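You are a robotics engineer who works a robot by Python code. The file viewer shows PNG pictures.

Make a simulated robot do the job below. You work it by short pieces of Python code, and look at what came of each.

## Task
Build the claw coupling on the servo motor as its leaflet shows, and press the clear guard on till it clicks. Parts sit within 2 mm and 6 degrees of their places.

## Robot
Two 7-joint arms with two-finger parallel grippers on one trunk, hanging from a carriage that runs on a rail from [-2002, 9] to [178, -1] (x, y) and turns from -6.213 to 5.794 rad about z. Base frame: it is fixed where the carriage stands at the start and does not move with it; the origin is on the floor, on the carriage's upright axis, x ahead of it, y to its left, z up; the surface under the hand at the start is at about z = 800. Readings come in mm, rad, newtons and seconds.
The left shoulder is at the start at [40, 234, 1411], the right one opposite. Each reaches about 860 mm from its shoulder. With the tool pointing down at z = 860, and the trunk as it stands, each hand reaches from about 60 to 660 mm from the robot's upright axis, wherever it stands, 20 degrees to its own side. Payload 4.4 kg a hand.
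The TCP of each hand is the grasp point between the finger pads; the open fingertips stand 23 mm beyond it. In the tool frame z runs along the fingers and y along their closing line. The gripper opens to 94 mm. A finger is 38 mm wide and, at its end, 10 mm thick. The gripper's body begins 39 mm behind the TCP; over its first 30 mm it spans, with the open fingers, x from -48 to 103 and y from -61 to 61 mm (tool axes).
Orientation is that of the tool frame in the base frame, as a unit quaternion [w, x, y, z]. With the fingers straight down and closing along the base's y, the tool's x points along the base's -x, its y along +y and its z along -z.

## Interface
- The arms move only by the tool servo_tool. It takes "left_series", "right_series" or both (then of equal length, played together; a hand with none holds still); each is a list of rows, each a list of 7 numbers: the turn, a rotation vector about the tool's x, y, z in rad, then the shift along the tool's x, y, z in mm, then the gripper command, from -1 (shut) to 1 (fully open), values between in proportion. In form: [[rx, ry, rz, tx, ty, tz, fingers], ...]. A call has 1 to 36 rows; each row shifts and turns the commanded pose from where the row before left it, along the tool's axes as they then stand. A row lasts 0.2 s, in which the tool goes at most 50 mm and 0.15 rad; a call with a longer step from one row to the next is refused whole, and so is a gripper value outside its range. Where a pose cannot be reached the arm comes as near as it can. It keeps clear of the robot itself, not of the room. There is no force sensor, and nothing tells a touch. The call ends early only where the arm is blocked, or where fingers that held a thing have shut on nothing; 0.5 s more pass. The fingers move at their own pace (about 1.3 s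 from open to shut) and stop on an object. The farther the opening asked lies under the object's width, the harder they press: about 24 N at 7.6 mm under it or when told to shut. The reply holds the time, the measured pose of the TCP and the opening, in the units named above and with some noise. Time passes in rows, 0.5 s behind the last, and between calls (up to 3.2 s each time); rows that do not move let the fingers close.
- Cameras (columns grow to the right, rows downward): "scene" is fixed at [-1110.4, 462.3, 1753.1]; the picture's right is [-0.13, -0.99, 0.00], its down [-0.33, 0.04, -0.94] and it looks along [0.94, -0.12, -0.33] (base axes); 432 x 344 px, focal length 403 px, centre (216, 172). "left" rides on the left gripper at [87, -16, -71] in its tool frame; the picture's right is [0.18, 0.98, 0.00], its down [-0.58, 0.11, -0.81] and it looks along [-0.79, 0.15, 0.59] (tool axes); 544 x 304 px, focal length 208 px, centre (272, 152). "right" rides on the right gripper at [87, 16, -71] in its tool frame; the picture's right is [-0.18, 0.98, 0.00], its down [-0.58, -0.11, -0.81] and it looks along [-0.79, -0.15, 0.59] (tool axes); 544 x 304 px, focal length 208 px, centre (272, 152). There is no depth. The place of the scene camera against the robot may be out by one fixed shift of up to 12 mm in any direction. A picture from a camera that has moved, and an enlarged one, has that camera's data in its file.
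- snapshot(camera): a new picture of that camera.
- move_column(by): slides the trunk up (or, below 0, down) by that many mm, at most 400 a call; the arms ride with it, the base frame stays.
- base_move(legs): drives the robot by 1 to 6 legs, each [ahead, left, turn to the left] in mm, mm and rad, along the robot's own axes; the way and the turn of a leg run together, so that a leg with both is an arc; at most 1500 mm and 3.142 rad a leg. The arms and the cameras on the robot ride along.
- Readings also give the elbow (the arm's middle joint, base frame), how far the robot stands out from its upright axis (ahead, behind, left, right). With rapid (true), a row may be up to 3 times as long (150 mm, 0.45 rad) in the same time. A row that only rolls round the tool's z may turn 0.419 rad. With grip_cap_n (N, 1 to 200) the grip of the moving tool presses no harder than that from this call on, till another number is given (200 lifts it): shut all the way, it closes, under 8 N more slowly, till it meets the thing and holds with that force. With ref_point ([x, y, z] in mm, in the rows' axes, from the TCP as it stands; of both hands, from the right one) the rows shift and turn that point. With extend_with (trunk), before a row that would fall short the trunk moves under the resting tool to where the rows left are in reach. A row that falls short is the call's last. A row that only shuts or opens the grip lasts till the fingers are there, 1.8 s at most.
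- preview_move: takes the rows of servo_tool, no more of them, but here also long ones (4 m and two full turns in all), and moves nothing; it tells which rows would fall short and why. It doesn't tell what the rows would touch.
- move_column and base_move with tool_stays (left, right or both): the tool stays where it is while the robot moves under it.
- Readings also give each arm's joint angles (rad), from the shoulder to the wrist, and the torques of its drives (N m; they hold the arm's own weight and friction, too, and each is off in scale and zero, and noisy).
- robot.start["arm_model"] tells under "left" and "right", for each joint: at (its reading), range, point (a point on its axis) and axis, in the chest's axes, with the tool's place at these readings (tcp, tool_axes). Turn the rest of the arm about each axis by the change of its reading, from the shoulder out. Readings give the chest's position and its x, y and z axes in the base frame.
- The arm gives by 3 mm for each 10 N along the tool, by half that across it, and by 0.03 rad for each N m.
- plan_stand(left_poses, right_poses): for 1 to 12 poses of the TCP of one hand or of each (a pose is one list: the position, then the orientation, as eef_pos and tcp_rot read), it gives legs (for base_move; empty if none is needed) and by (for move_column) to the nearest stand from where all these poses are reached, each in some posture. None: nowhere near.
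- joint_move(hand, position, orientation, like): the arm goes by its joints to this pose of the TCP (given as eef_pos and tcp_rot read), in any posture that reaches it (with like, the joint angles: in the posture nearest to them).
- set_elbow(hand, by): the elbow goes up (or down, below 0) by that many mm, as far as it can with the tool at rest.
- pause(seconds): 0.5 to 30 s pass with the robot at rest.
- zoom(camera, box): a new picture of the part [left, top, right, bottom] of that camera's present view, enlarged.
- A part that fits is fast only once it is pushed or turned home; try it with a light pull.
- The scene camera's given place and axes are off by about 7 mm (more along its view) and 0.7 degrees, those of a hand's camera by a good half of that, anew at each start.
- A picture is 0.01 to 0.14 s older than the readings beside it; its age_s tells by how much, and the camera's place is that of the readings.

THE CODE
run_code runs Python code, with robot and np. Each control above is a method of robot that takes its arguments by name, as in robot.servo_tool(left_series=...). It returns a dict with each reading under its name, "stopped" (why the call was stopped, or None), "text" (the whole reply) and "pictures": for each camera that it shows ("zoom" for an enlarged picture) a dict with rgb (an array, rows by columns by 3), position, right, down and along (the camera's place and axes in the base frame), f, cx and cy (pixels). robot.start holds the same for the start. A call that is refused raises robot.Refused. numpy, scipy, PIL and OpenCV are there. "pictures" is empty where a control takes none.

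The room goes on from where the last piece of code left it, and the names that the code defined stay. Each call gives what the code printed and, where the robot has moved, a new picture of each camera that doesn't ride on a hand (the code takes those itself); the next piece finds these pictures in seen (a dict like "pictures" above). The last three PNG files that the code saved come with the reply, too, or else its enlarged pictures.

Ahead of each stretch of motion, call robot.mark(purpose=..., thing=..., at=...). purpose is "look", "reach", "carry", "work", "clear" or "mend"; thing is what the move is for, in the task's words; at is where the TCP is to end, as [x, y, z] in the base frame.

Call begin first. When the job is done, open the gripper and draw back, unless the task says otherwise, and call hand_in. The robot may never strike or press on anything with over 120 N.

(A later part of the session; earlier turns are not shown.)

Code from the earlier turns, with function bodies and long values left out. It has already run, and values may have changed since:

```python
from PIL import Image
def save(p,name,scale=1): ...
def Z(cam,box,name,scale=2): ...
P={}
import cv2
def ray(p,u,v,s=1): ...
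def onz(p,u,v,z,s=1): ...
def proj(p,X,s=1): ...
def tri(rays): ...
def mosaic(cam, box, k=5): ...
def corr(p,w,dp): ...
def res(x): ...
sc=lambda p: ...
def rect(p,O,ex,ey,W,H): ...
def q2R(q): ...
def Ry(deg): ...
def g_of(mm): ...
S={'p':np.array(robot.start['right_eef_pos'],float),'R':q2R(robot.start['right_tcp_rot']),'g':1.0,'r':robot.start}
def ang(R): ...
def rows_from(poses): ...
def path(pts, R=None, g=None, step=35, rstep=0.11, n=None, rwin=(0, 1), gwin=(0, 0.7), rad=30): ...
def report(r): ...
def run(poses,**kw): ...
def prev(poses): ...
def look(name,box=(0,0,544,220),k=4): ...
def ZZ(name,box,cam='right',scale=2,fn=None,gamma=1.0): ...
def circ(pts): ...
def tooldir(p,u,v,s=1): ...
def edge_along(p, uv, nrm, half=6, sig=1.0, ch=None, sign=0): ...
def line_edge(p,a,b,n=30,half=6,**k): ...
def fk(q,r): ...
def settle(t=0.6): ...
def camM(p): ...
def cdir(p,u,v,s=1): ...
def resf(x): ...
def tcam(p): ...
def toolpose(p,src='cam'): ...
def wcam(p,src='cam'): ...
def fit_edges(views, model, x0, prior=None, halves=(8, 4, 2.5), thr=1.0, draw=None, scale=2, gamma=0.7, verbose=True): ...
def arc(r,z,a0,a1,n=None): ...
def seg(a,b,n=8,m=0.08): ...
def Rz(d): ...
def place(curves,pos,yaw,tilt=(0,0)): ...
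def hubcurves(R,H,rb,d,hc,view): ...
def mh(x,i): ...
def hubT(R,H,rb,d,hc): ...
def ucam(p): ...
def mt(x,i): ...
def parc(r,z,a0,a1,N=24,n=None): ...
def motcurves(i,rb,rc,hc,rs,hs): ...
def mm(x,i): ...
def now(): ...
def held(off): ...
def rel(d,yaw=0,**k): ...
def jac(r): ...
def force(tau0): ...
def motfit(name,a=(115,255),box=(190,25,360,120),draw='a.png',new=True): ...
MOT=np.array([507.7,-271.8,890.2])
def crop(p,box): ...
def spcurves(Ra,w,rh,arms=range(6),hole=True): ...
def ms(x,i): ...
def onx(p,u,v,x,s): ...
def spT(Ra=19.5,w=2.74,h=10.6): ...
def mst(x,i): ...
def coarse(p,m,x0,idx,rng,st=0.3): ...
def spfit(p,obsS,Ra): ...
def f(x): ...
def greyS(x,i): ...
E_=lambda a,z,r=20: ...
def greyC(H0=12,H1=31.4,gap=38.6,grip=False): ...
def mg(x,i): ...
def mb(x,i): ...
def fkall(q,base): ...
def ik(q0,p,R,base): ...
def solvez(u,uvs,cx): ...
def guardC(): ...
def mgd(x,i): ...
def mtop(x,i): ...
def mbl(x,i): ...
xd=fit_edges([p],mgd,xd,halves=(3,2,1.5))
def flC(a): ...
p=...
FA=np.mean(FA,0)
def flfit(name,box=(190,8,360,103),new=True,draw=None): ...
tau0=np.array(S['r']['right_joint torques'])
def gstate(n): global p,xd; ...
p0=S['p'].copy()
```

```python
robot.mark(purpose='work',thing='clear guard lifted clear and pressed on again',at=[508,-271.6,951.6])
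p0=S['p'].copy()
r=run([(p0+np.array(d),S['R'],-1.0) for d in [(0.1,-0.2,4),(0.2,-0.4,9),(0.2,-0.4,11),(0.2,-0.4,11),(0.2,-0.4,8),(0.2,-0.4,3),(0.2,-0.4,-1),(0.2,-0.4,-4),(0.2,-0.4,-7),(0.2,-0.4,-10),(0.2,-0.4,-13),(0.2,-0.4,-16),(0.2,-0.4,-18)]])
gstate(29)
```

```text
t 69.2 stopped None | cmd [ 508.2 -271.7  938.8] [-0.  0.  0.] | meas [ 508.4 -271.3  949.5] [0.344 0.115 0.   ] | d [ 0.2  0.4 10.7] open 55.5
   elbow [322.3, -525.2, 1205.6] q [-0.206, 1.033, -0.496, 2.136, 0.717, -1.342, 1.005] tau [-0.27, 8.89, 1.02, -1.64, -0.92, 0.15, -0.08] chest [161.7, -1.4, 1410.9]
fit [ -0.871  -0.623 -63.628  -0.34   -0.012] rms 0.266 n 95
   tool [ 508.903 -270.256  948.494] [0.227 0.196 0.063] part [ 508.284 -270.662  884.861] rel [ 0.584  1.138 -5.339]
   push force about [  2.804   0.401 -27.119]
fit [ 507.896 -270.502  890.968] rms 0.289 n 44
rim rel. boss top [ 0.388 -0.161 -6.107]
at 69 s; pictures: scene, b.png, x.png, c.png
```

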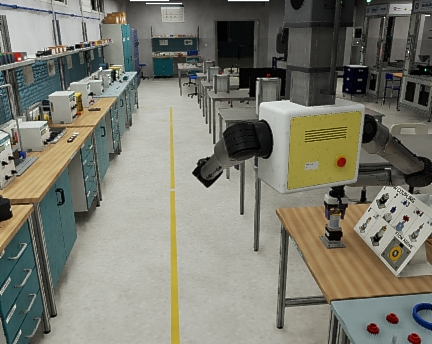

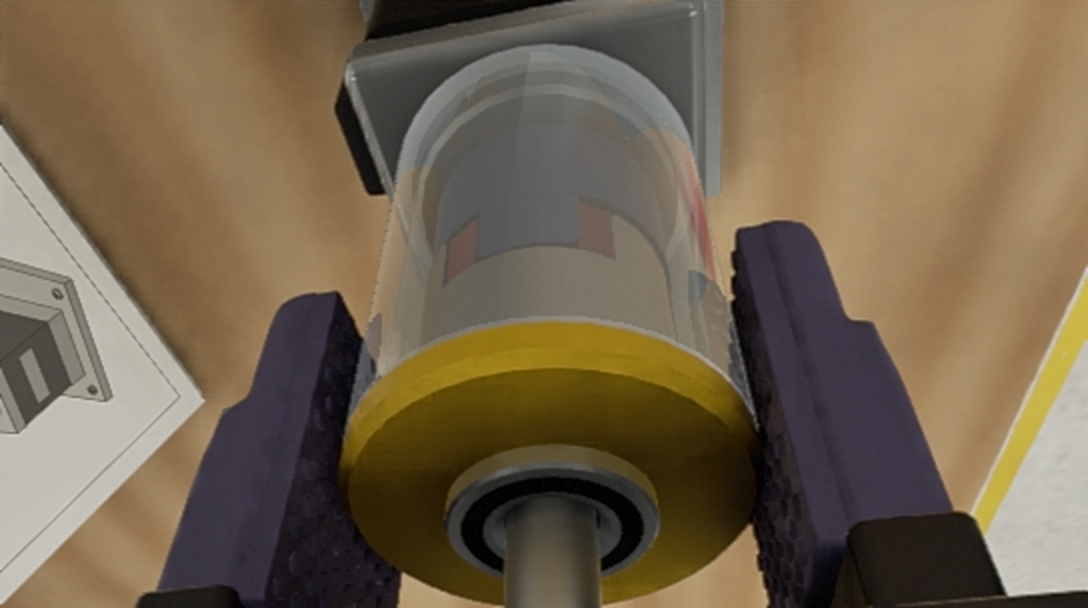

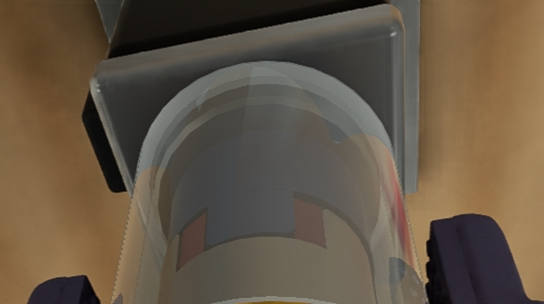

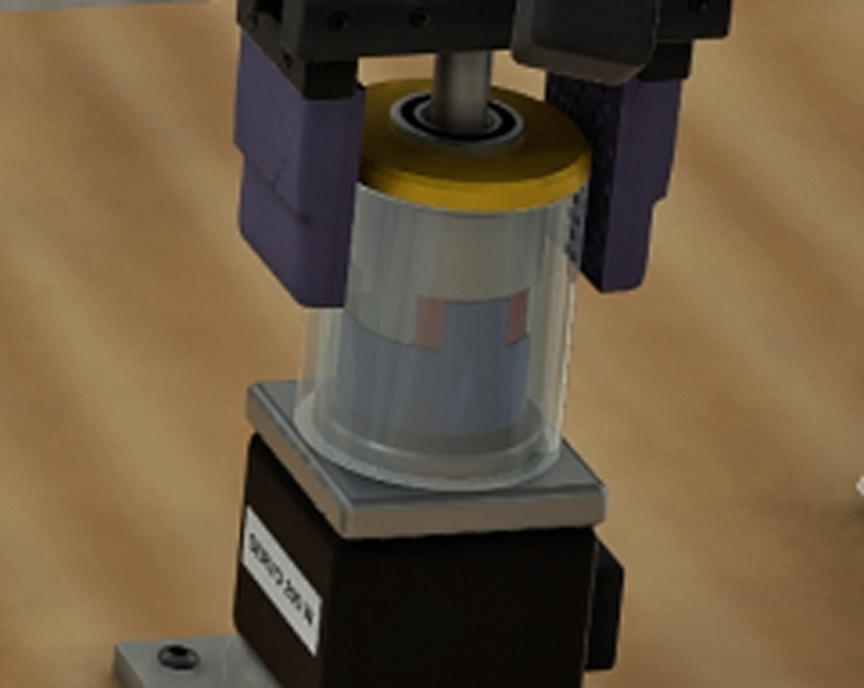

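```python
def shift(a,b,box):
    l,t,r_,bt=box
    A=cv2.GaussianBlur(P[a]['rgb'].astype(np.float32).mean(2),(0,0),1);B=cv2.GaussianBlur(P[b]['rgb'].astype(np.float32).mean(2),(0,0),1)
    T=A[t:bt,l:r_];m=cv2.matchTemplate(B,T,cv2.TM_CCOEFF_NORMED);_,_,_,(x,y)=cv2.minMaxLoc(m)
    W=np.float32([[1,0,x],[0,1,y]]);_,W=cv2.findTransformECC(T,B,W,cv2.MOTION_TRANSLATION,(3,100,1e-6),None,1)
    return (W[:,2]-[l,t])*1890/P[a]['f']
for n in('s26','s28','s29'): print(n,shift('s27',n,(196,66,266,115)),shift('s27',n,(170,250,305,280)))
robot.mark(purpose='work',thing='clear guard, light pull to check the click',at=[508.2,-271.7,950])
p0=S['p'].copy()
r=run([(p0+np.array([0,0,d]),S['R'],-1.0) for d in [3,7,10,11.5,12.7]])
gstate(30)
print(shift('s29','s30',(196,66,266,115)))
```

```text
s26 [ 0.049 -0.003] [ 0.004 -0.001]
s28 [ 0.524 -4.947] [ 0.009 -0.005]
s29 [ 0.056 -0.021] [-0.001  0.005]
t 70.4 stopped None | cmd [ 508.2 -271.7  951.5] [-0.  0.  0.] | meas [ 509.5 -272.2  951.1] [0.229 0.229 0.115] | d [ 1.3 -0.5 -0.4] open 55.2
   elbow [326.8, -528.2, 1209.5] q [-0.209, 1.042, -0.492, 2.142, 0.724, -1.34, 1.005] tau [4.53, 10.92, 5.24, 4.73, -0.01, -0.28, -0.08] chest [161.4, -0.8, 1410.7]
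fit [ -0.849  -0.584 -63.614  -0.307  -0.033] rms 0.255 n 95
   tool [ 508.544 -270.822  950.172] [0.164 0.295 0.135] part [ 507.878 -271.081  886.553] rel [ 0.178  0.719 -3.647]
   push force about [-0.109  1.428 -1.58 ]
fit [ 507.757 -270.788  890.723] rms 0.199 n 44
rim rel. boss top [ 0.121 -0.293 -4.17 ]
[ 0.663 -1.792]
at 70 s; pictures: scene, b.png, x.png, c.png
```

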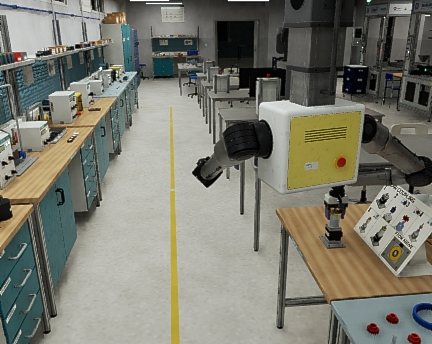

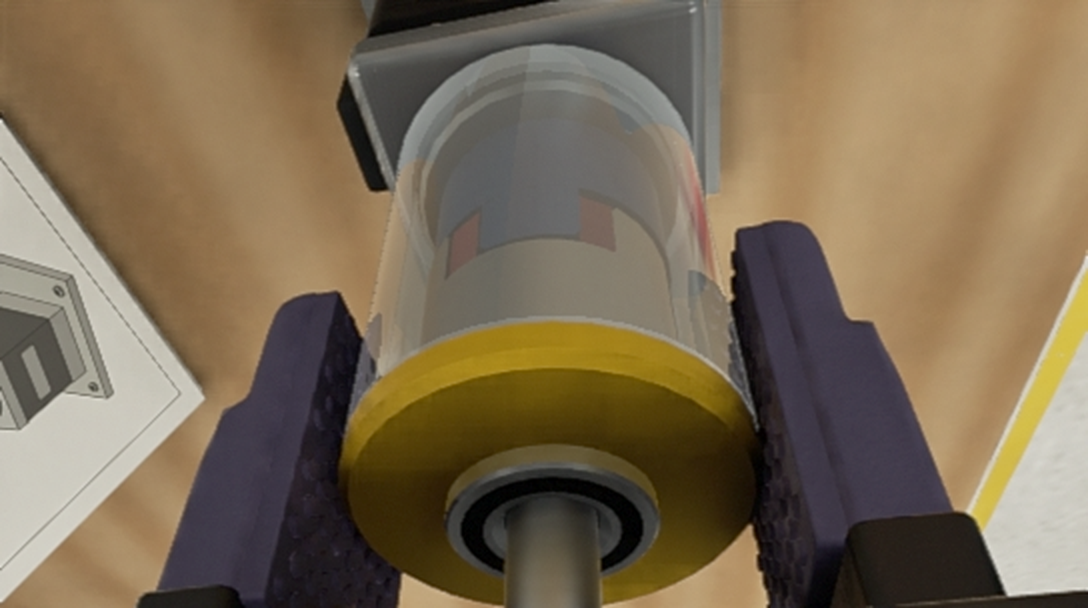

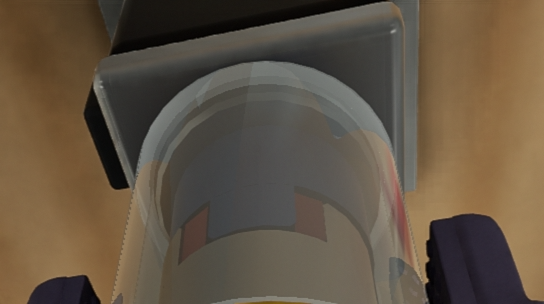

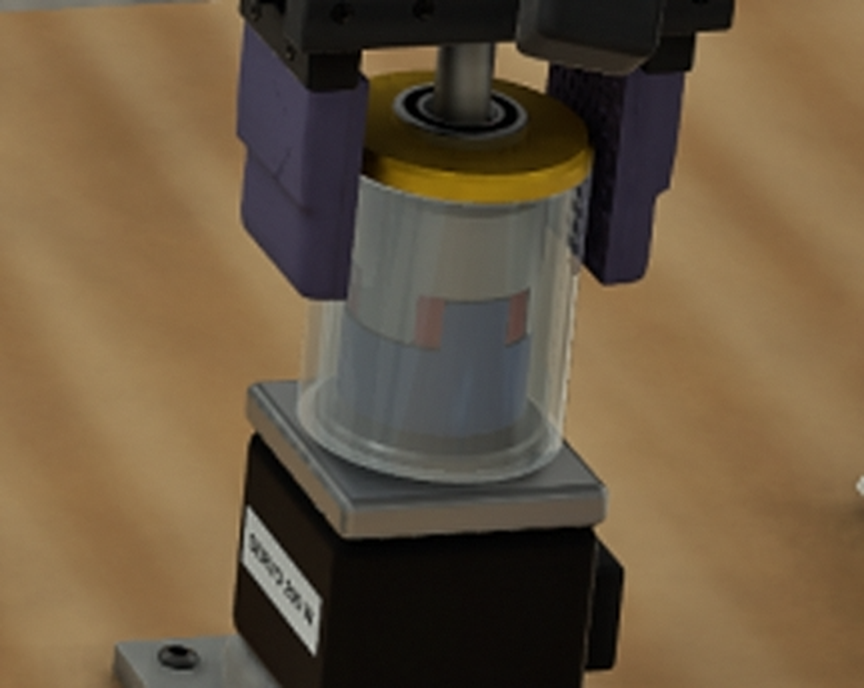

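```python
def sview(n,box,k=6):
    p=P[n];uv=proj(sc(p),MOT)[0];s=p['f']/1950
    M=np.array([[k/s,0,-uv[0]*k/s+box[0]*k+0.5*k/s-0.5],[0,k/s,-uv[1]*k/s+box[1]*k+0.5*k/s-0.5]])
    return cv2.warpAffine((255*(p['rgb']/255.)**0.7).astype(np.uint8),M,(int(box[0]*2*k),int((box[1]+box[2])*k)),flags=cv2.INTER_CUBIC)
Image.fromarray(np.hstack([sview('s20',(42,80,35),10),sview('s27',(42,80,35),10)])).save('a.png')
p=P['s_motor']
def m(x,i): return sc(p),place([parc(24,-6,100,205),parc(23,0,-70,-50),parc(23,0,5,30),seg(E_(66,-6,24),E_(66,-1,24)),seg(E_(246,-6,24),E_(246,-1,24))],MOT+[0,x[0],x[1]],-0.45)
o=fit_edges([p],m,[0,0],halves=(3,2,1.5),draw=['b.png'],scale=3)
p=P['s27']
def m(x,i): return sc(p),place([arc(x[2],0,72,238),seg(E_(66,8,x[2]),E_(66,35,x[2])),seg(E_(246,8,x[2]),E_(246,45,x[2]))],MOT+[0,o[0]+x[0],o[1]+x[1]],0)
o2=fit_edges([p],m,[0,-5.5,28],halves=(3,2,1.5),draw=['c.png'],scale=3)
```

```text
fit [0.026 0.073] rms 0.182 n 48
fit [-0.211 -5.665 27.649] rms 0.297 n 44
at 70 s; pictures: a.png, b.png, c.png
```

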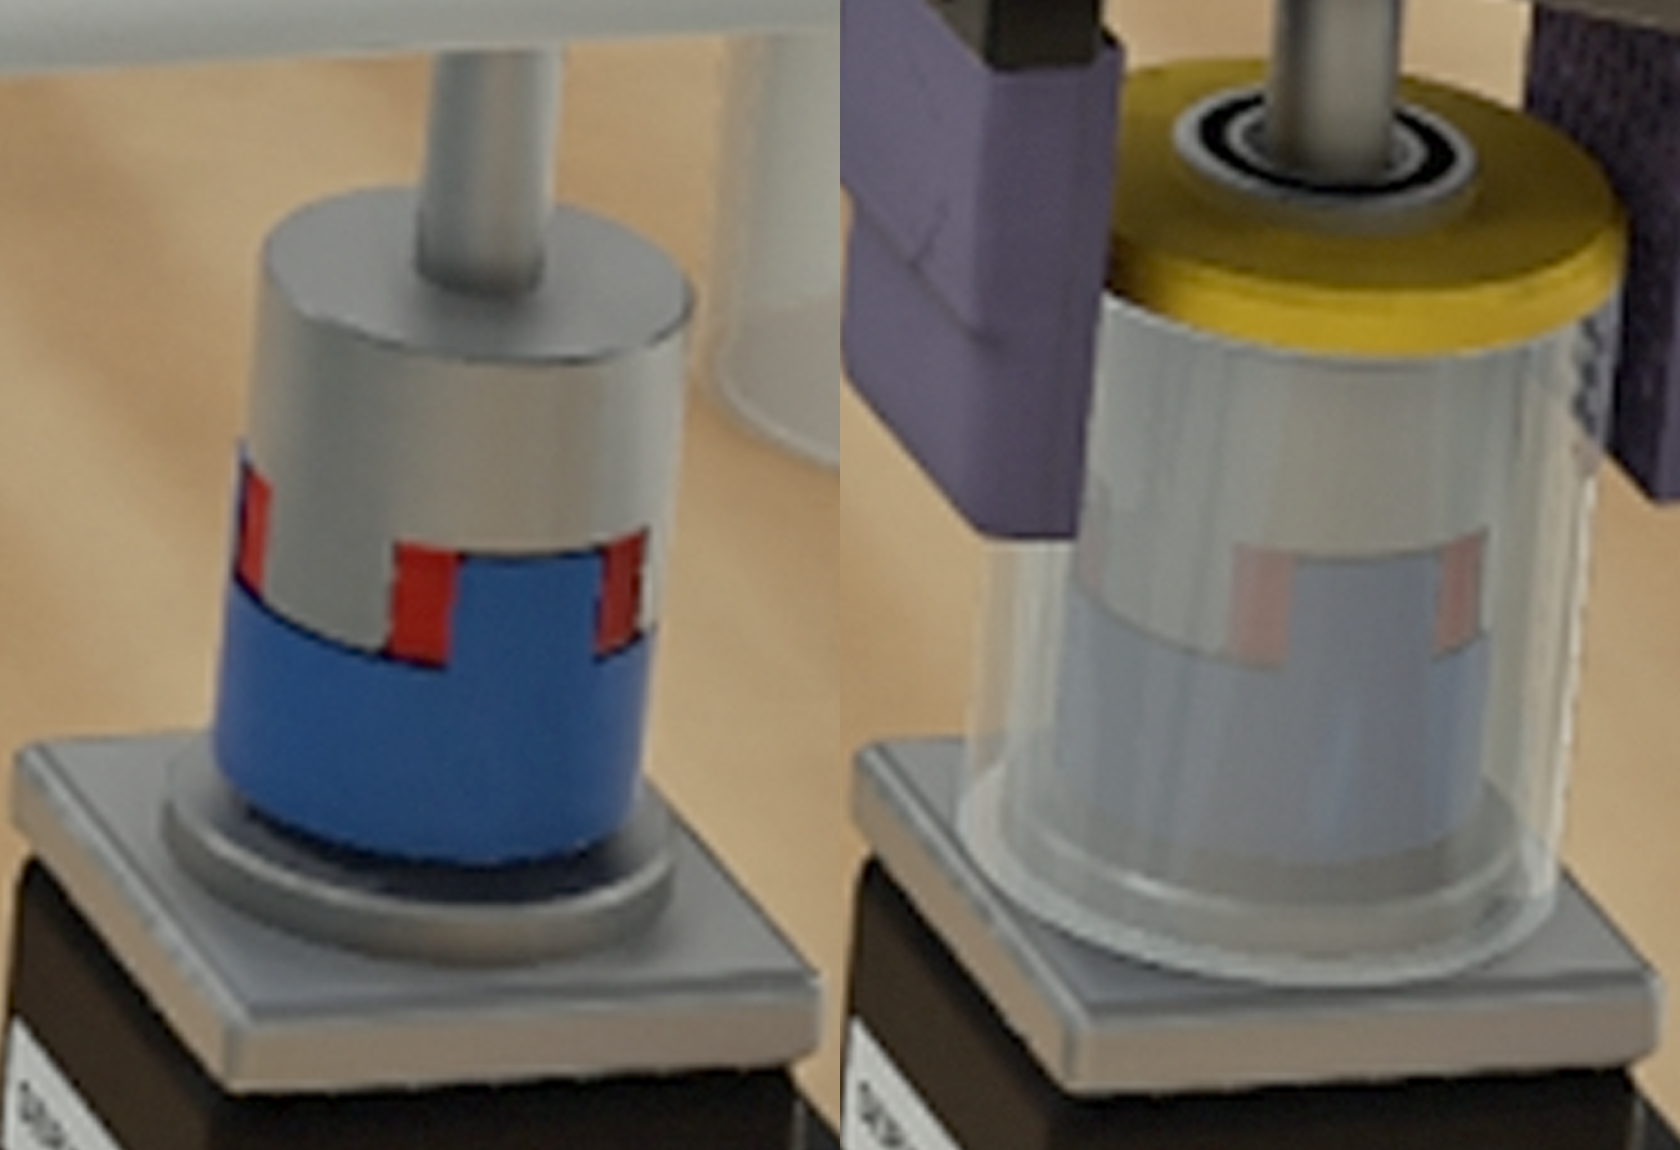

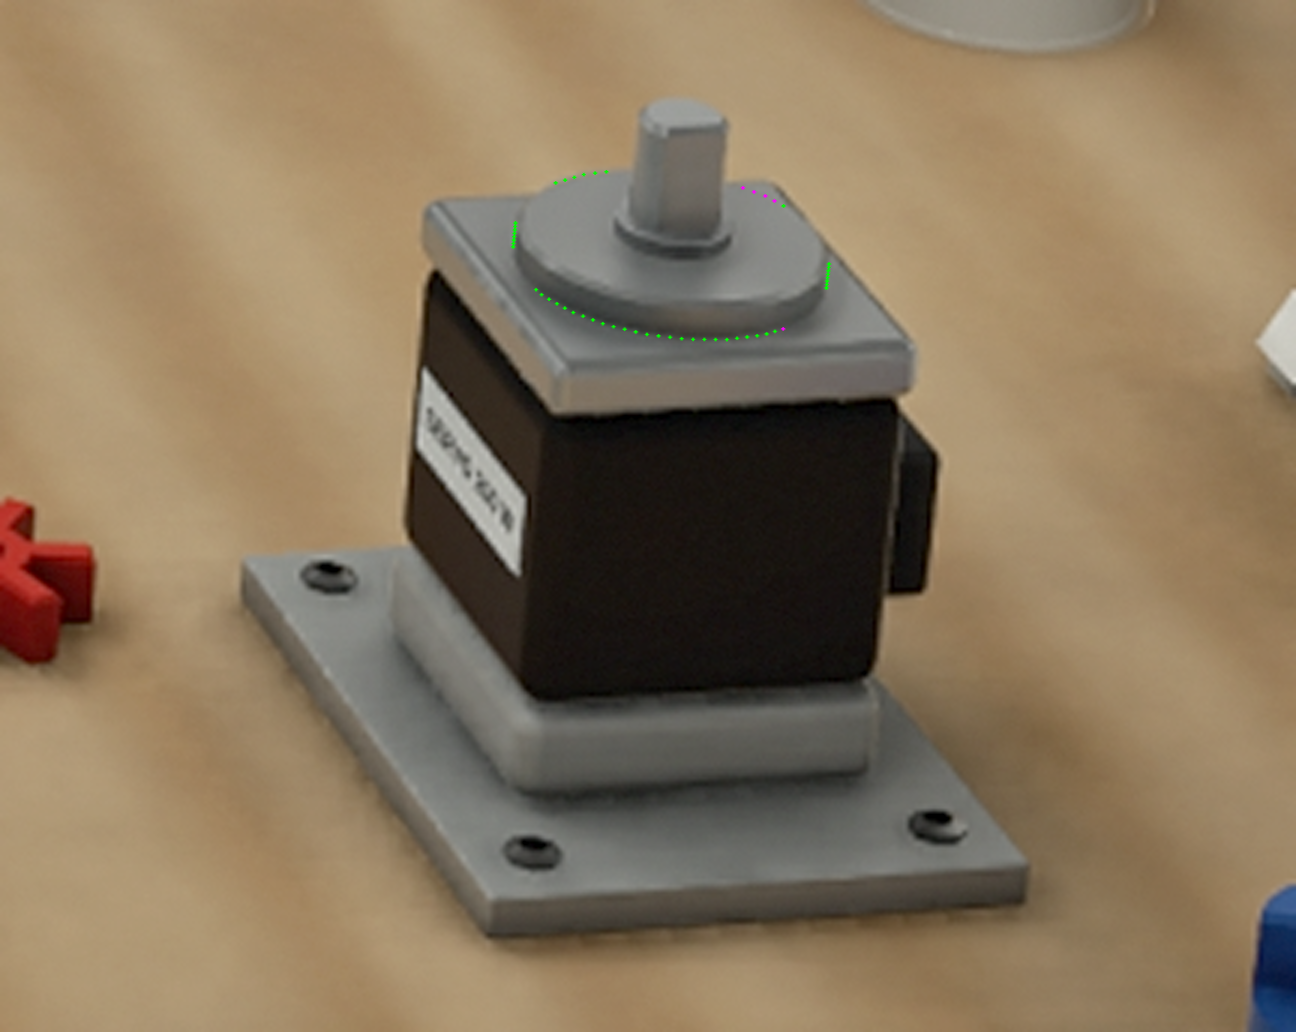

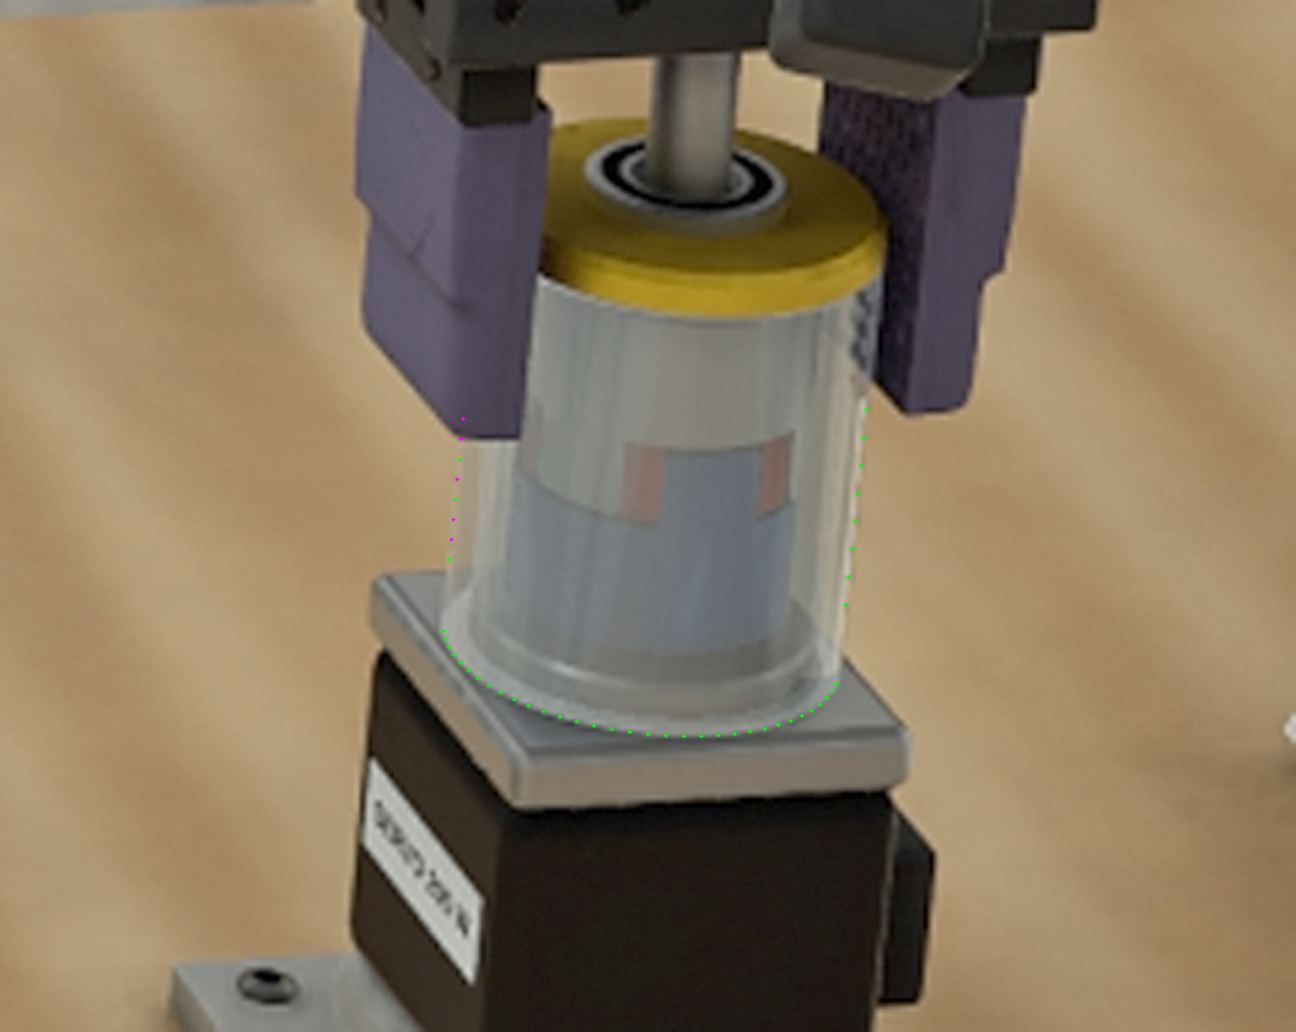

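```python
tau0=np.array([4.5,11.0,5.5,4.73,-0.15,-0.1,-0.05])
robot.mark(purpose='work',thing='clear guard lifted clear and seated again',at=[508,-271.4,949])
r=run(rel([-0.1,0.3,2.5],n=2))
X=held(xd[:3]);F=force(tau0)
ZZ('s31',[314,206,354,238],cam='scene',scale=2,fn='c.png');print(shift('s29','s31',(196,66,266,115)))
if F[2]<3:
    p0=S['p'].copy();p0[2]=0
    r=run([(p0+np.array([0,0,z]),S['R'],-1.0) for z in [959,968,976,980,980,976,968,961,956,952,949,946.5]])
    gstate(32);print(shift('s29','s32',(196,66,266,115)))
```

```text
t 71.1 stopped None | cmd [ 508.1 -271.4  954. ] [-0.  0.  0.] | meas [ 508.  -273.   953.9] [-0.     0.115  0.115] | d [-0.1 -1.6 -0.1] open 55.2
   elbow [326.2, -526.8, 1208.2] q [-0.208, 1.044, -0.49, 2.152, 0.73, -1.353, 1.011] tau [4.77, 11.27, 5.92, 4.94, -0.03, -0.14, -0.02] chest [161.3, -1.0, 1410.8]
   tool [ 507.397 -270.879  953.306] [-0.069 -0.044  0.311] part [ 506.475 -271.517  889.694] rel [-1.225  0.283 -0.506]
   push force about [ 0.001 -0.322  1.491]
[ 0.853 -4.587]
t 73.8 stopped None | cmd [ 508.1 -271.4  946.5] [-0.  0.  0.] | meas [ 509.3 -272.3  947.8] [0.229 0.344 0.115] | d [ 1.2 -0.9  1.3] open 55.2
   elbow [325.2, -525.8, 1206.7] q [-0.208, 1.035, -0.496, 2.136, 0.721, -1.34, 1.002] tau [3.18, 10.59, 4.11, 3.23, -0.38, -0.51, 0.02] chest [161.5, -1.1, 1410.9]
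fit [ -0.711  -0.7   -63.62   -0.415  -0.136] rms 0.281 n 100
   tool [ 508.182 -271.044  948.161] [0.164 0.34  0.278] part [ 507.656 -271.37   884.536] rel [-0.044  0.43  -5.664]
   push force about [-0.244 -0.773 -5.65 ]
fit [ 507.265 -271.249  890.598] rms 0.239 n 44
rim rel. boss top [ 0.391 -0.12  -6.062]
[-0.02   0.011]
at 74 s; pictures: scene, b.png, x.png, c.png
```

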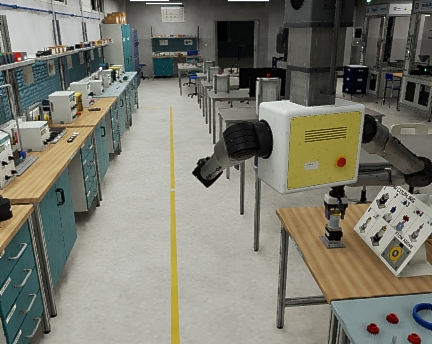

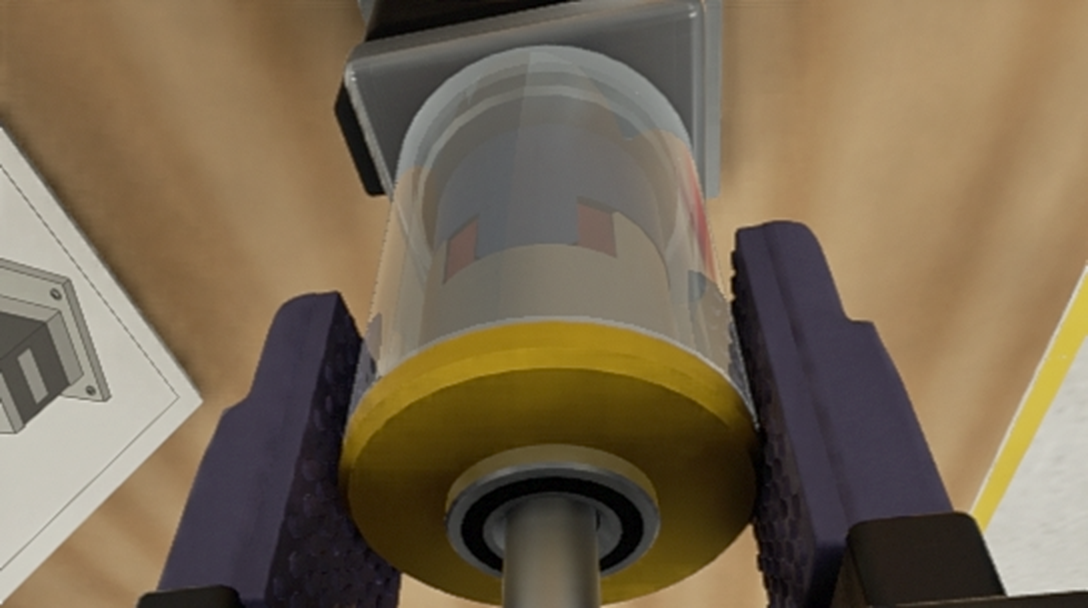

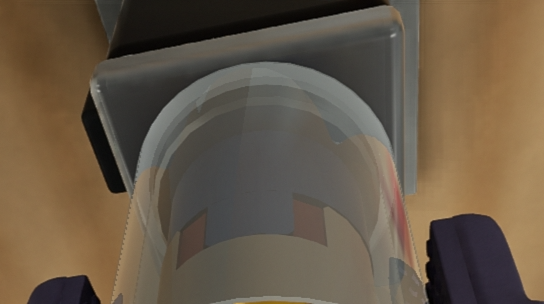

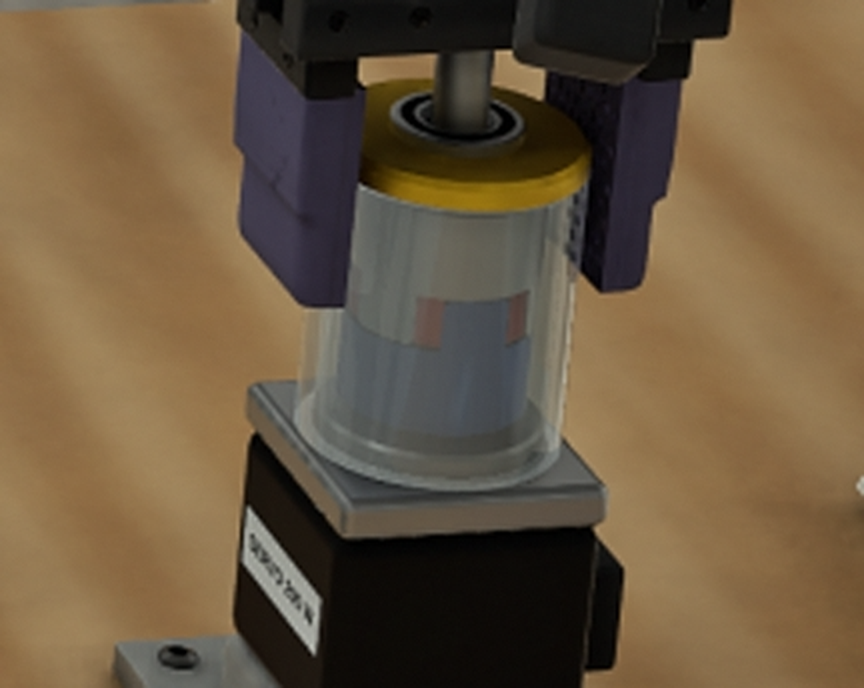

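```python
robot.mark(purpose='work',thing='clear guard pressed on till it clicks',at=[508.1,-271.4,948.3])
p0=S['p'].copy();p0[2]=0
def zrows(zs): return run([(p0+np.array([0,0,z]),S['R'],-1.0) for z in zs])
NS=[40]
def gshift():
    NS[0]+=1;n='s%d'%NS[0];ZZ(n,[314,206,354,238],cam='scene',scale=2,fn='c.png');d=shift('s29',n,(196,66,266,115));print('   guard shift in scene',d);return d
r=zrows([944.5,942.8,941.6,941.6]);force(tau0);gshift()
robot.mark(purpose='work',thing='clear guard, light pull to check the click',at=[508.1,-271.4,948.5])
r=zrows([943,944.4,945.6,946.6,947.3,947.9,948.4,948.8]);F=force(tau0);d=gshift()
while F[2]<3.5 and d[1]>-0.25 and S['p'][2]<950.5:
    z=S['p'][2];r=zrows([z+0.3,z+0.6]);F=force(tau0);d=gshift()
```

```text
t 74.7 stopped None | cmd [ 508.1 -271.4  941.6] [-0.  0.  0.] | meas [ 509.3 -272.3  947.8] [0.229 0.344 0.115] | d [ 1.2 -0.9  6.2] open 55.2
   elbow [323.7, -522.9, 1203.5] q [-0.206, 1.033, -0.496, 2.135, 0.719, -1.342, 1.002] tau [2.03, 9.45, 2.42, 0.42, -0.69, -0.02, -0.02] chest [160.4, -0.1, 1410.6]
   push force about [  2.757   0.013 -17.626]
   guard shift in scene [0.016 0.005]
t 76.5 stopped None | cmd [ 508.1 -271.4  948.8] [-0.  0.  0.] | meas [ 509.3 -272.3  947.8] [0.229 0.229 0.115] | d [ 1.2 -0.9 -1. ] open 55.2
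   elbow [322.9, -523.1, 1205.5] q [-0.208, 1.037, -0.494, 2.136, 0.721, -1.34, 1.004] tau [4.36, 11.23, 5.2, 5.45, 0.33, -0.38, -0.04] chest [161.1, -0.2, 1410.6]
   push force about [-2.106 -0.275  2.909]
   guard shift in scene [-0.051  0.014]
t 77.0 stopped None | cmd [ 508.1 -271.4  949.4] [-0.  0.  0.] | meas [ 509.3 -272.3  947.8] [0.229 0.229 0.115] | d [ 1.2 -0.9 -1.6] open 55.2
   elbow [322.9, -523.1, 1205.5] q [-0.208, 1.037, -0.494, 2.136, 0.721, -1.34, 1.002] tau [4.04, 10.71, 5.22, 5.38, 0.2, -0.47, -0.02] chest [160.9, -0.2, 1410.7]
   push force about [-2.005  0.306  1.775]
   guard shift in scene [-0.05   0.027]
t 77.5 stopped None | cmd [ 508.1 -271.4  950. ] [-0.  0.  0.] | meas [ 509.3 -271.8  950.1] [0.114 0.115 0.115] | d [ 1.2 -0.4  0.1] open 55.2
   elbow [325.6, -526.0, 1206.3] q [-0.208, 1.038, -0.494, 2.142, 0.721, -1.346, 1.007] tau [3.95, 11.28, 5.26, 5.08, 0.08, -0.32, 0.03] chest [160.8, -0.3, 1410.8]
   push force about [-1.892 -0.785  1.803]
   guard shift in scene [ 0.269 -1.472]
at 78 s; pictures: scene, c.png
```

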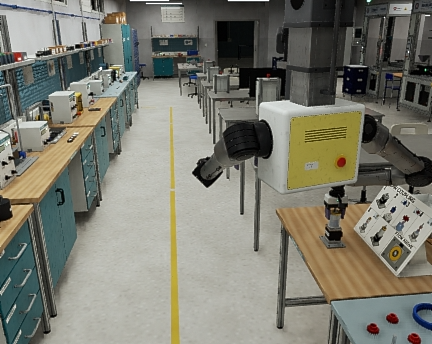

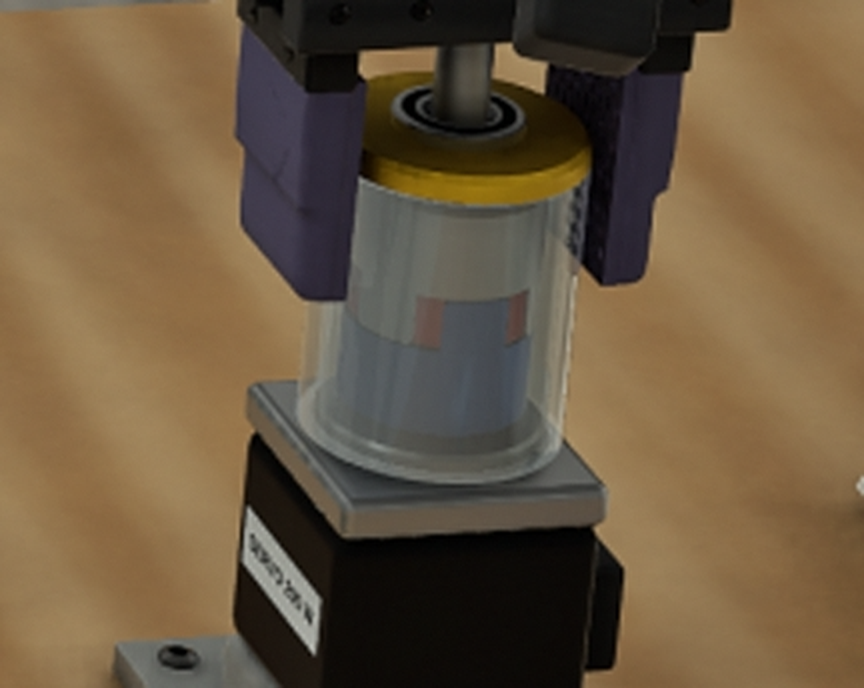

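```python
robot.mark(purpose='work',thing='clear guard lifted clear and pressed on again',at=[508.1,-271.4,948.3])
r=zrows([955,962,966,966,962,957,952.5,949,946.5,944.5]);force(tau0);d=gshift()
assert abs(d[1])<0.2
robot.mark(purpose='reach',thing='cap of the clear guard, to press it home',at=[507.7,-271.6,985])
r=run([(p0+np.array([0,0,z]),S['R'],g) for z,g in [(946,-1.0),(946.8,-1.0),(946.8,g_of(66)),(946.8,g_of(66))]]);d=gshift()
assert r['right_opening']>62
ps_=path([[507.7,-271.6,985]],n=4)
ps_+=[(ps_[-1][0],ps_[-1][1],g_of(32))]*2
r=run(ps_);d=gshift()
X=held([0,0,-23]);print(X-flfit('r45m',box=(190,0,360,95)))
p=ZZ('r45',[140,10,404,158],scale=2,gamma=0.8,fn='b.png')
p=ZZ('s45',[310,198,358,236],cam='scene',scale=2,fn='c.png')
```

```text
t 79.7 stopped None | cmd [ 508.1 -271.4  944.5] [-0.  0.  0.] | meas [ 509.1 -271.1  948.6] [-0.     0.229  0.115] | d [1.  0.3 4.1] open 55.2
   elbow [323.1, -527.2, 1206.1] q [-0.204, 1.033, -0.496, 2.135, 0.721, -1.344, 1.002] tau [2.99, 9.45, 3.25, 1.94, -0.46, 0.17, -0.06] chest [161.0, -0.6, 1411.0]
   push force about [  2.299   1.243 -12.813]
   guard shift in scene [-0.026  0.005]
t 81.0 stopped None | cmd [ 508.1 -271.4  946.8] [-0.  0.  0.] | meas [ 508.9 -271.1  948.6] [0.114 0.229 0.229] | d [0.8 0.3 1.8] open 66.1
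   elbow [326.5, -524.4, 1207.2] q [-0.206, 1.035, -0.496, 2.136, 0.721, -1.344, 1.002] tau [3.81, 10.4, 4.67, 4.12, -0.09, -0.11, -0.04] chest [160.9, -0.3, 1410.7]
   guard shift in scene [-0.014  0.03 ]
t 83.3 stopped None | cmd [ 507.7 -271.6  985. ] [-0.  0.  0.] | meas [ 506.8 -272.7  985.8] [0.114 0.115 0.115] | d [-0.9 -1.1  0.8] open 31.9
   elbow [328.8, -535.3, 1226.7] q [-0.215, 1.098, -0.45, 2.231, 0.778, -1.389, 1.047] tau [4.75, 11.23, 5.82, 4.34, -0.15, -0.03, -0.02] chest [160.7, -0.3, 1410.7]
   guard shift in scene [ 0.588 -0.121]
   tool [ 506.838 -272.291  985.837] [-0.003  0.218  0.153] part [ 506.837 -272.204  962.837] rel [-0.863 -0.404 72.637]
fit [ 508.303 -272.225  890.636] rms 0.215 n 25
[-1.466  0.021 72.201]
at 83 s; pictures: scene, x.png, b.png, c.png
```

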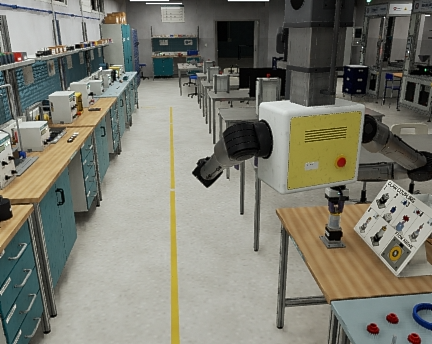

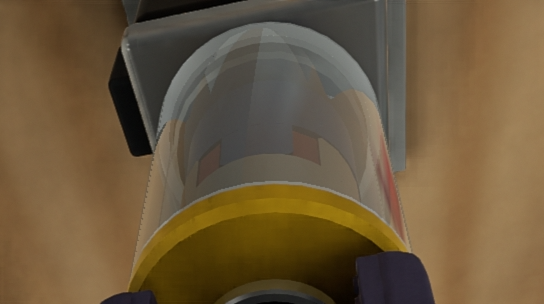

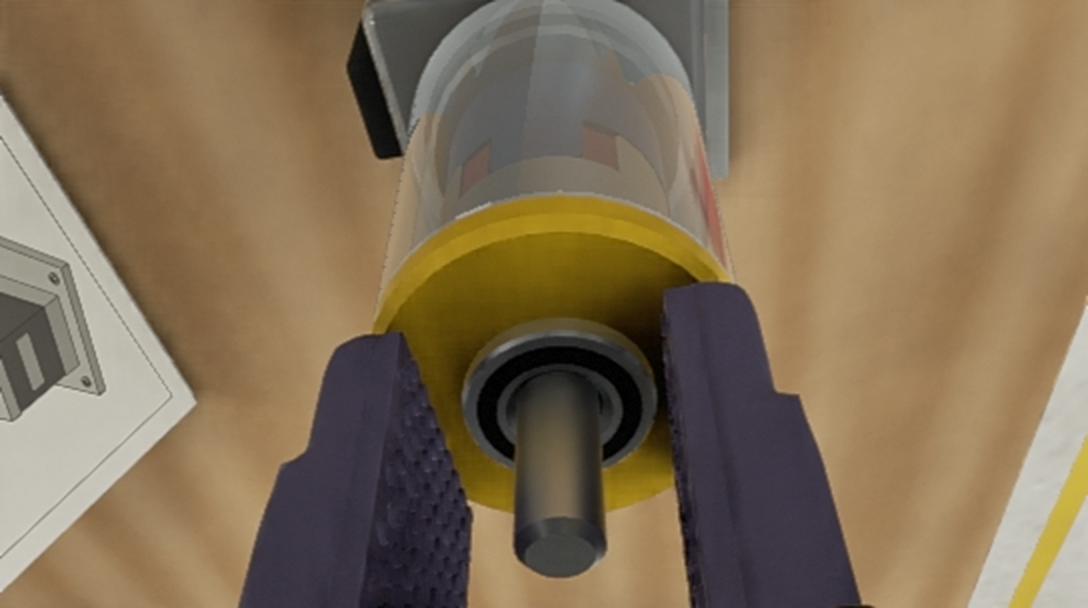

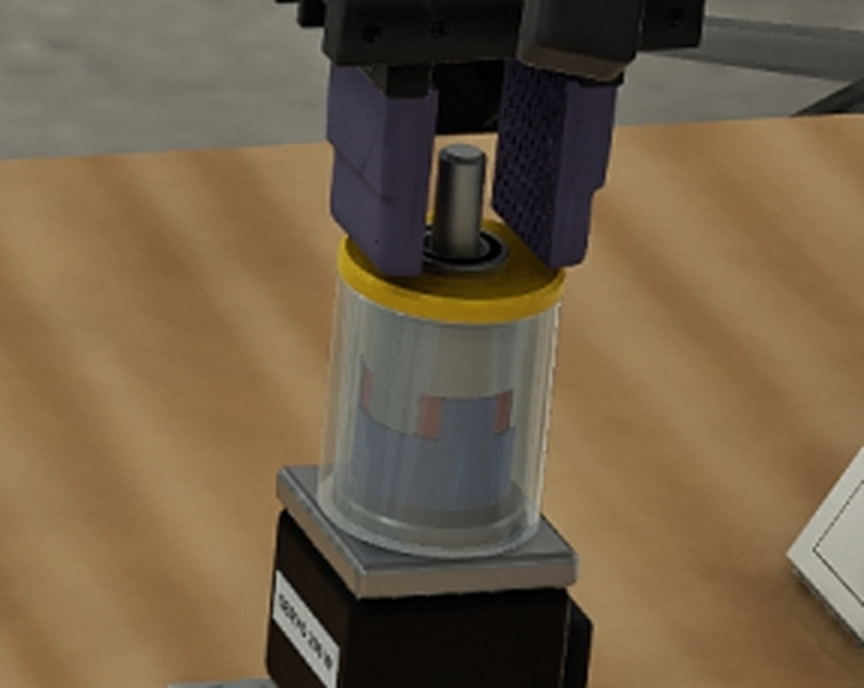

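```python
def gshift():
    NS[0]+=1;n='sg%d'%NS[0];ZZ(n,[314,206,354,238],cam='scene',scale=2,fn='c.png');d=shift('s29',n,(205,88,280,113));d2=shift('s29',n,(170,226,280,248));print('   guard shift in scene',d,d2);return d
gshift()
tau1=np.array(S['r']['right_joint torques'])
robot.mark(purpose='work',thing='clear guard pressed on till it clicks',at=[508,-271.6,979.6])
g=S['g']
r=run([(np.array([508.3,-271.6,z]),S['R'],g) for z in [983,980.5,978,975,972,969,966,963.5,961.5,961.5]])
force(tau1);held([0,0,-23]);gshift()
p=ZZ('r46',[140,10,404,158],scale=2,gamma=0.8,fn='b.png')
```

```text
guard shift in scene [-0.401 -0.303] [0.006 0.034]
t 85.4 stopped None | cmd [ 508.3 -271.6  961.5] [-0.  0.  0.] | meas [ 507.8 -272.5  980.5] [-0.115  0.114  0.115] | d [-0.5 -0.9 19. ] open 31.9
   elbow [326.9, -532.7, 1220.4] q [-0.204, 1.082, -0.461, 2.218, 0.771, -1.395, 1.038] tau [-1.5, 6.95, -1.65, -8.09, -2.01, 1.22, -0.16] chest [160.7, -1.1, 1411.1]
   push force about [ 11.462   0.718 -50.693]
   tool [ 506.95  -273.699  981.996] [-0.088 -0.112  0.224] part [ 506.915 -273.744  958.996] rel [-0.785 -1.944 68.796]
   guard shift in scene [-0.529 -0.387] [0.023 0.031]
at 85 s; pictures: scene, c.png, b.png
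```

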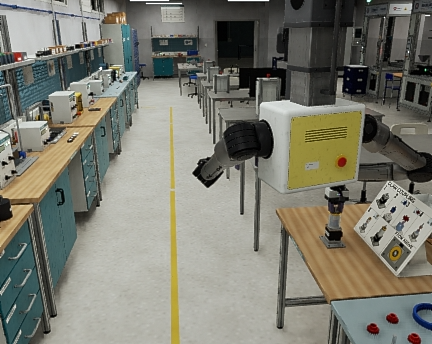

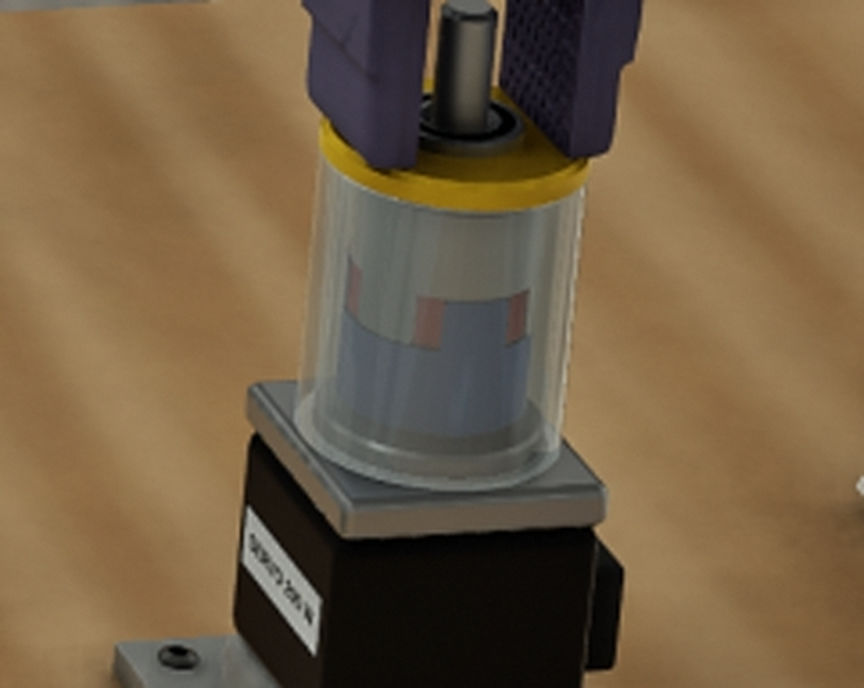

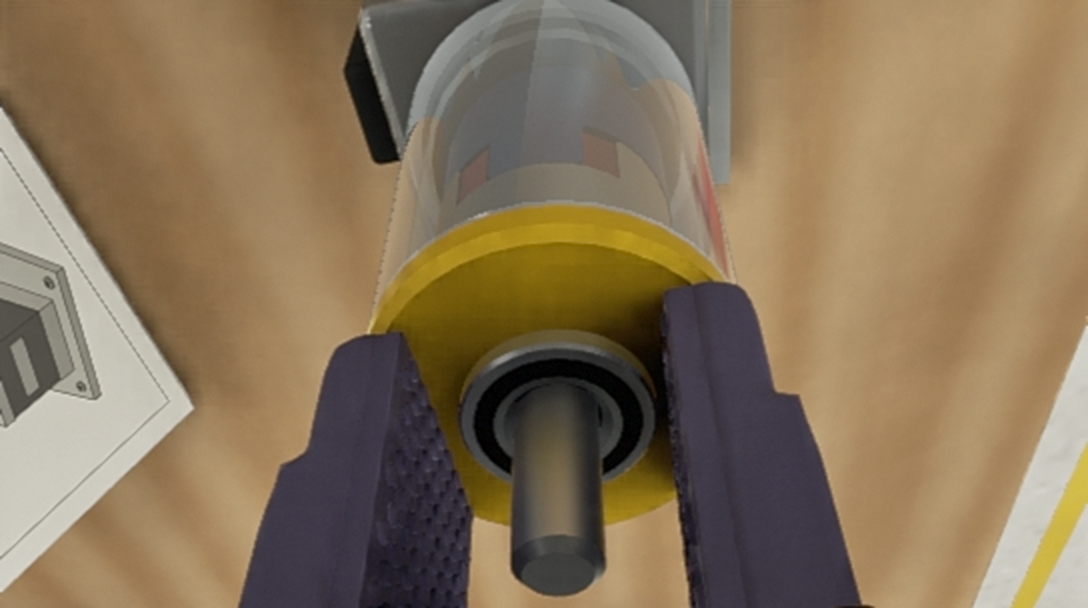

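```python
for n in['s26','s27','s29','s30','s31','s32','s41','s42','s43','s44','s46']:
    try: print(n,shift('s29',n,(196,66,266,115)),shift('s29',n,(275,160,295,205)),shift('s29',n,(250,218,285,245)))
    except Exception as e: print(n,'x')
for n,z in[('r26m',0),('r27m',0),('r29m',0),('r32m',0),('r45m',0),('r30m',2.0),('r28m',5.5)]:
    p=P[n]
    def m(x,i): return wcam(p),place(flC(FA)+[parc(27.8,-5.6+z,115,235,32)+[x[3],x[4],0]],x[:3],-0.45)
    x0=np.r_[flfit(n,new=False),0,0];x0=coarse(p,m,x0,[3,4],[1,1],0.2)
    x=fit_edges([p],m,x0,prior=lambda x:[(x[2]-MOT[2])/0.7],halves=(2,1.5,1.5),verbose=False);print('   ',n,'rim offset',x[3:])
```

```text
s26 [-0.024  0.019] [ 0.001 -0.047] [0.002 0.012]
s27 [-0.054  0.028] [ 0.012 -0.089] [-0.011  0.002]
s29 [0. 0.] [0. 0.] [0. 0.]
s30 [ 0.663 -1.792] [ 0.461 -0.824] [ 0.181 -1.261]
s31 [ 0.853 -4.587] [ 0.899 -3.065] [ 1.256 -4.623]
s32 [-0.02   0.011] [ 0.013 -0.031] [0.006 0.001]
s41 [0.016 0.005] [ 0.003 -0.057] [-0.002  0.   ]
s42 [-0.051  0.014] [ 0.01  -0.042] [ 0.003 -0.002]
s43 [-0.05   0.027] [ 0.006 -0.04 ] [ 0.009 -0.005]
s44 [ 0.269 -1.472] [0.002 1.755] [ 0.071 -1.008]
s46 [-0.014  0.03 ] [ 0.008 -0.023] [ 0.01  -0.017]
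fit [ 507.246 -271.979  890.222] rms 0.191 n 35
    r26m rim offset [-0.16   0.158]
fit [ 507.313 -272.05   890.071] rms 0.19 n 43
    r27m rim offset [-0.164  0.229]
fit [ 507.896 -270.502  890.968] rms 0.289 n 44
    r29m rim offset [-0.18  -0.076]
fit [ 507.265 -271.249  890.598] rms 0.239 n 44
    r32m rim offset [-0.184 -0.062]
fit [ 508.303 -272.225  890.636] rms 0.215 n 25
    r45m rim offset [-0.177  0.272]
fit [ 507.757 -270.788  890.723] rms 0.199 n 44
    r30m rim offset [-0.473 -0.209]
fit [ 507.877 -272.23   890.403] rms 0.197 n 37
    r28m rim offset [-0.428  0.661]
at 85 s; pictures: none, as the robot has not moved
```

```python
def gshift():
    NS[0]+=1;n='sg%d'%NS[0];ZZ(n,[314,206,354,238],cam='scene',scale=2,fn='c.png')
    d=shift('s29',n,(196,66,266,115));print('   guard shift: top',d,'wall',shift('s29',n,(275,160,295,205))[0].round(3),'rim',shift('s29',n,(170,226,280,248)));return d
robot.mark(purpose='reach',thing='clear guard, for a light pull',at=[508,-272.2,952])
xy=np.array([508.2,-271.9,0])
r=run([(np.array([508.3,-271.6,z]),S['R'],g_) for z,g_ in [(966,g_of(32)),(973,g_of(32)),(980,g_of(32)),(984,g_of(36)),(985,g_of(66)),(985,g_of(66))]])
assert r['right_opening']>62
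r=run(path([[508.1,-272.2,952]],n=4));gshift()
tau2=np.array(r['right_joint torques'])
p=ZZ('r47',[125,15,420,180],scale=2,gamma=0.8,fn='b.png')
xd=coarse(p,mgd,[0,0,-67.5,-.3,-.2],[0,1,2],[2,2,2],0.4)
xd=fit_edges([p],mgd,xd,halves=(3,2,1.5))
```

```text
t 86.8 stopped None | cmd [ 508.3 -271.6  985. ] [-0.  0.  0.] | meas [ 507.8 -272.7  984.5] [-0.115  0.114  0.115] | d [-0.5 -1.1 -0.5] open 66.1
   elbow [330.9, -536.3, 1225.1] q [-0.208, 1.096, -0.452, 2.227, 0.782, -1.396, 1.044] tau [4.45, 11.29, 5.72, 4.46, -0.26, 0.02, -0.05] chest [160.3, 0.1, 1410.8]
t 88.0 stopped None | cmd [ 508.1 -272.2  952. ] [-0.  0.  0.] | meas [ 506.9 -273.5  952.2] [-0.115  0.114  0.115] | d [-1.2 -1.3  0.2] open 66.1
   elbow [324.8, -525.2, 1207.1] q [-0.208, 1.042, -0.492, 2.147, 0.726, -1.351, 1.007] tau [4.93, 10.8, 5.62, 4.97, -0.14, -0.08, -0.01] chest [160.3, -0.0, 1410.9]
   guard shift: top [0.053 0.075] wall 0.001 rim [-0.02 -0.01]
fit [  1.106   0.183 -66.973  -0.135  -0.374] rms 0.29 n 101
at 88 s; pictures: scene, c.png, b.png
```

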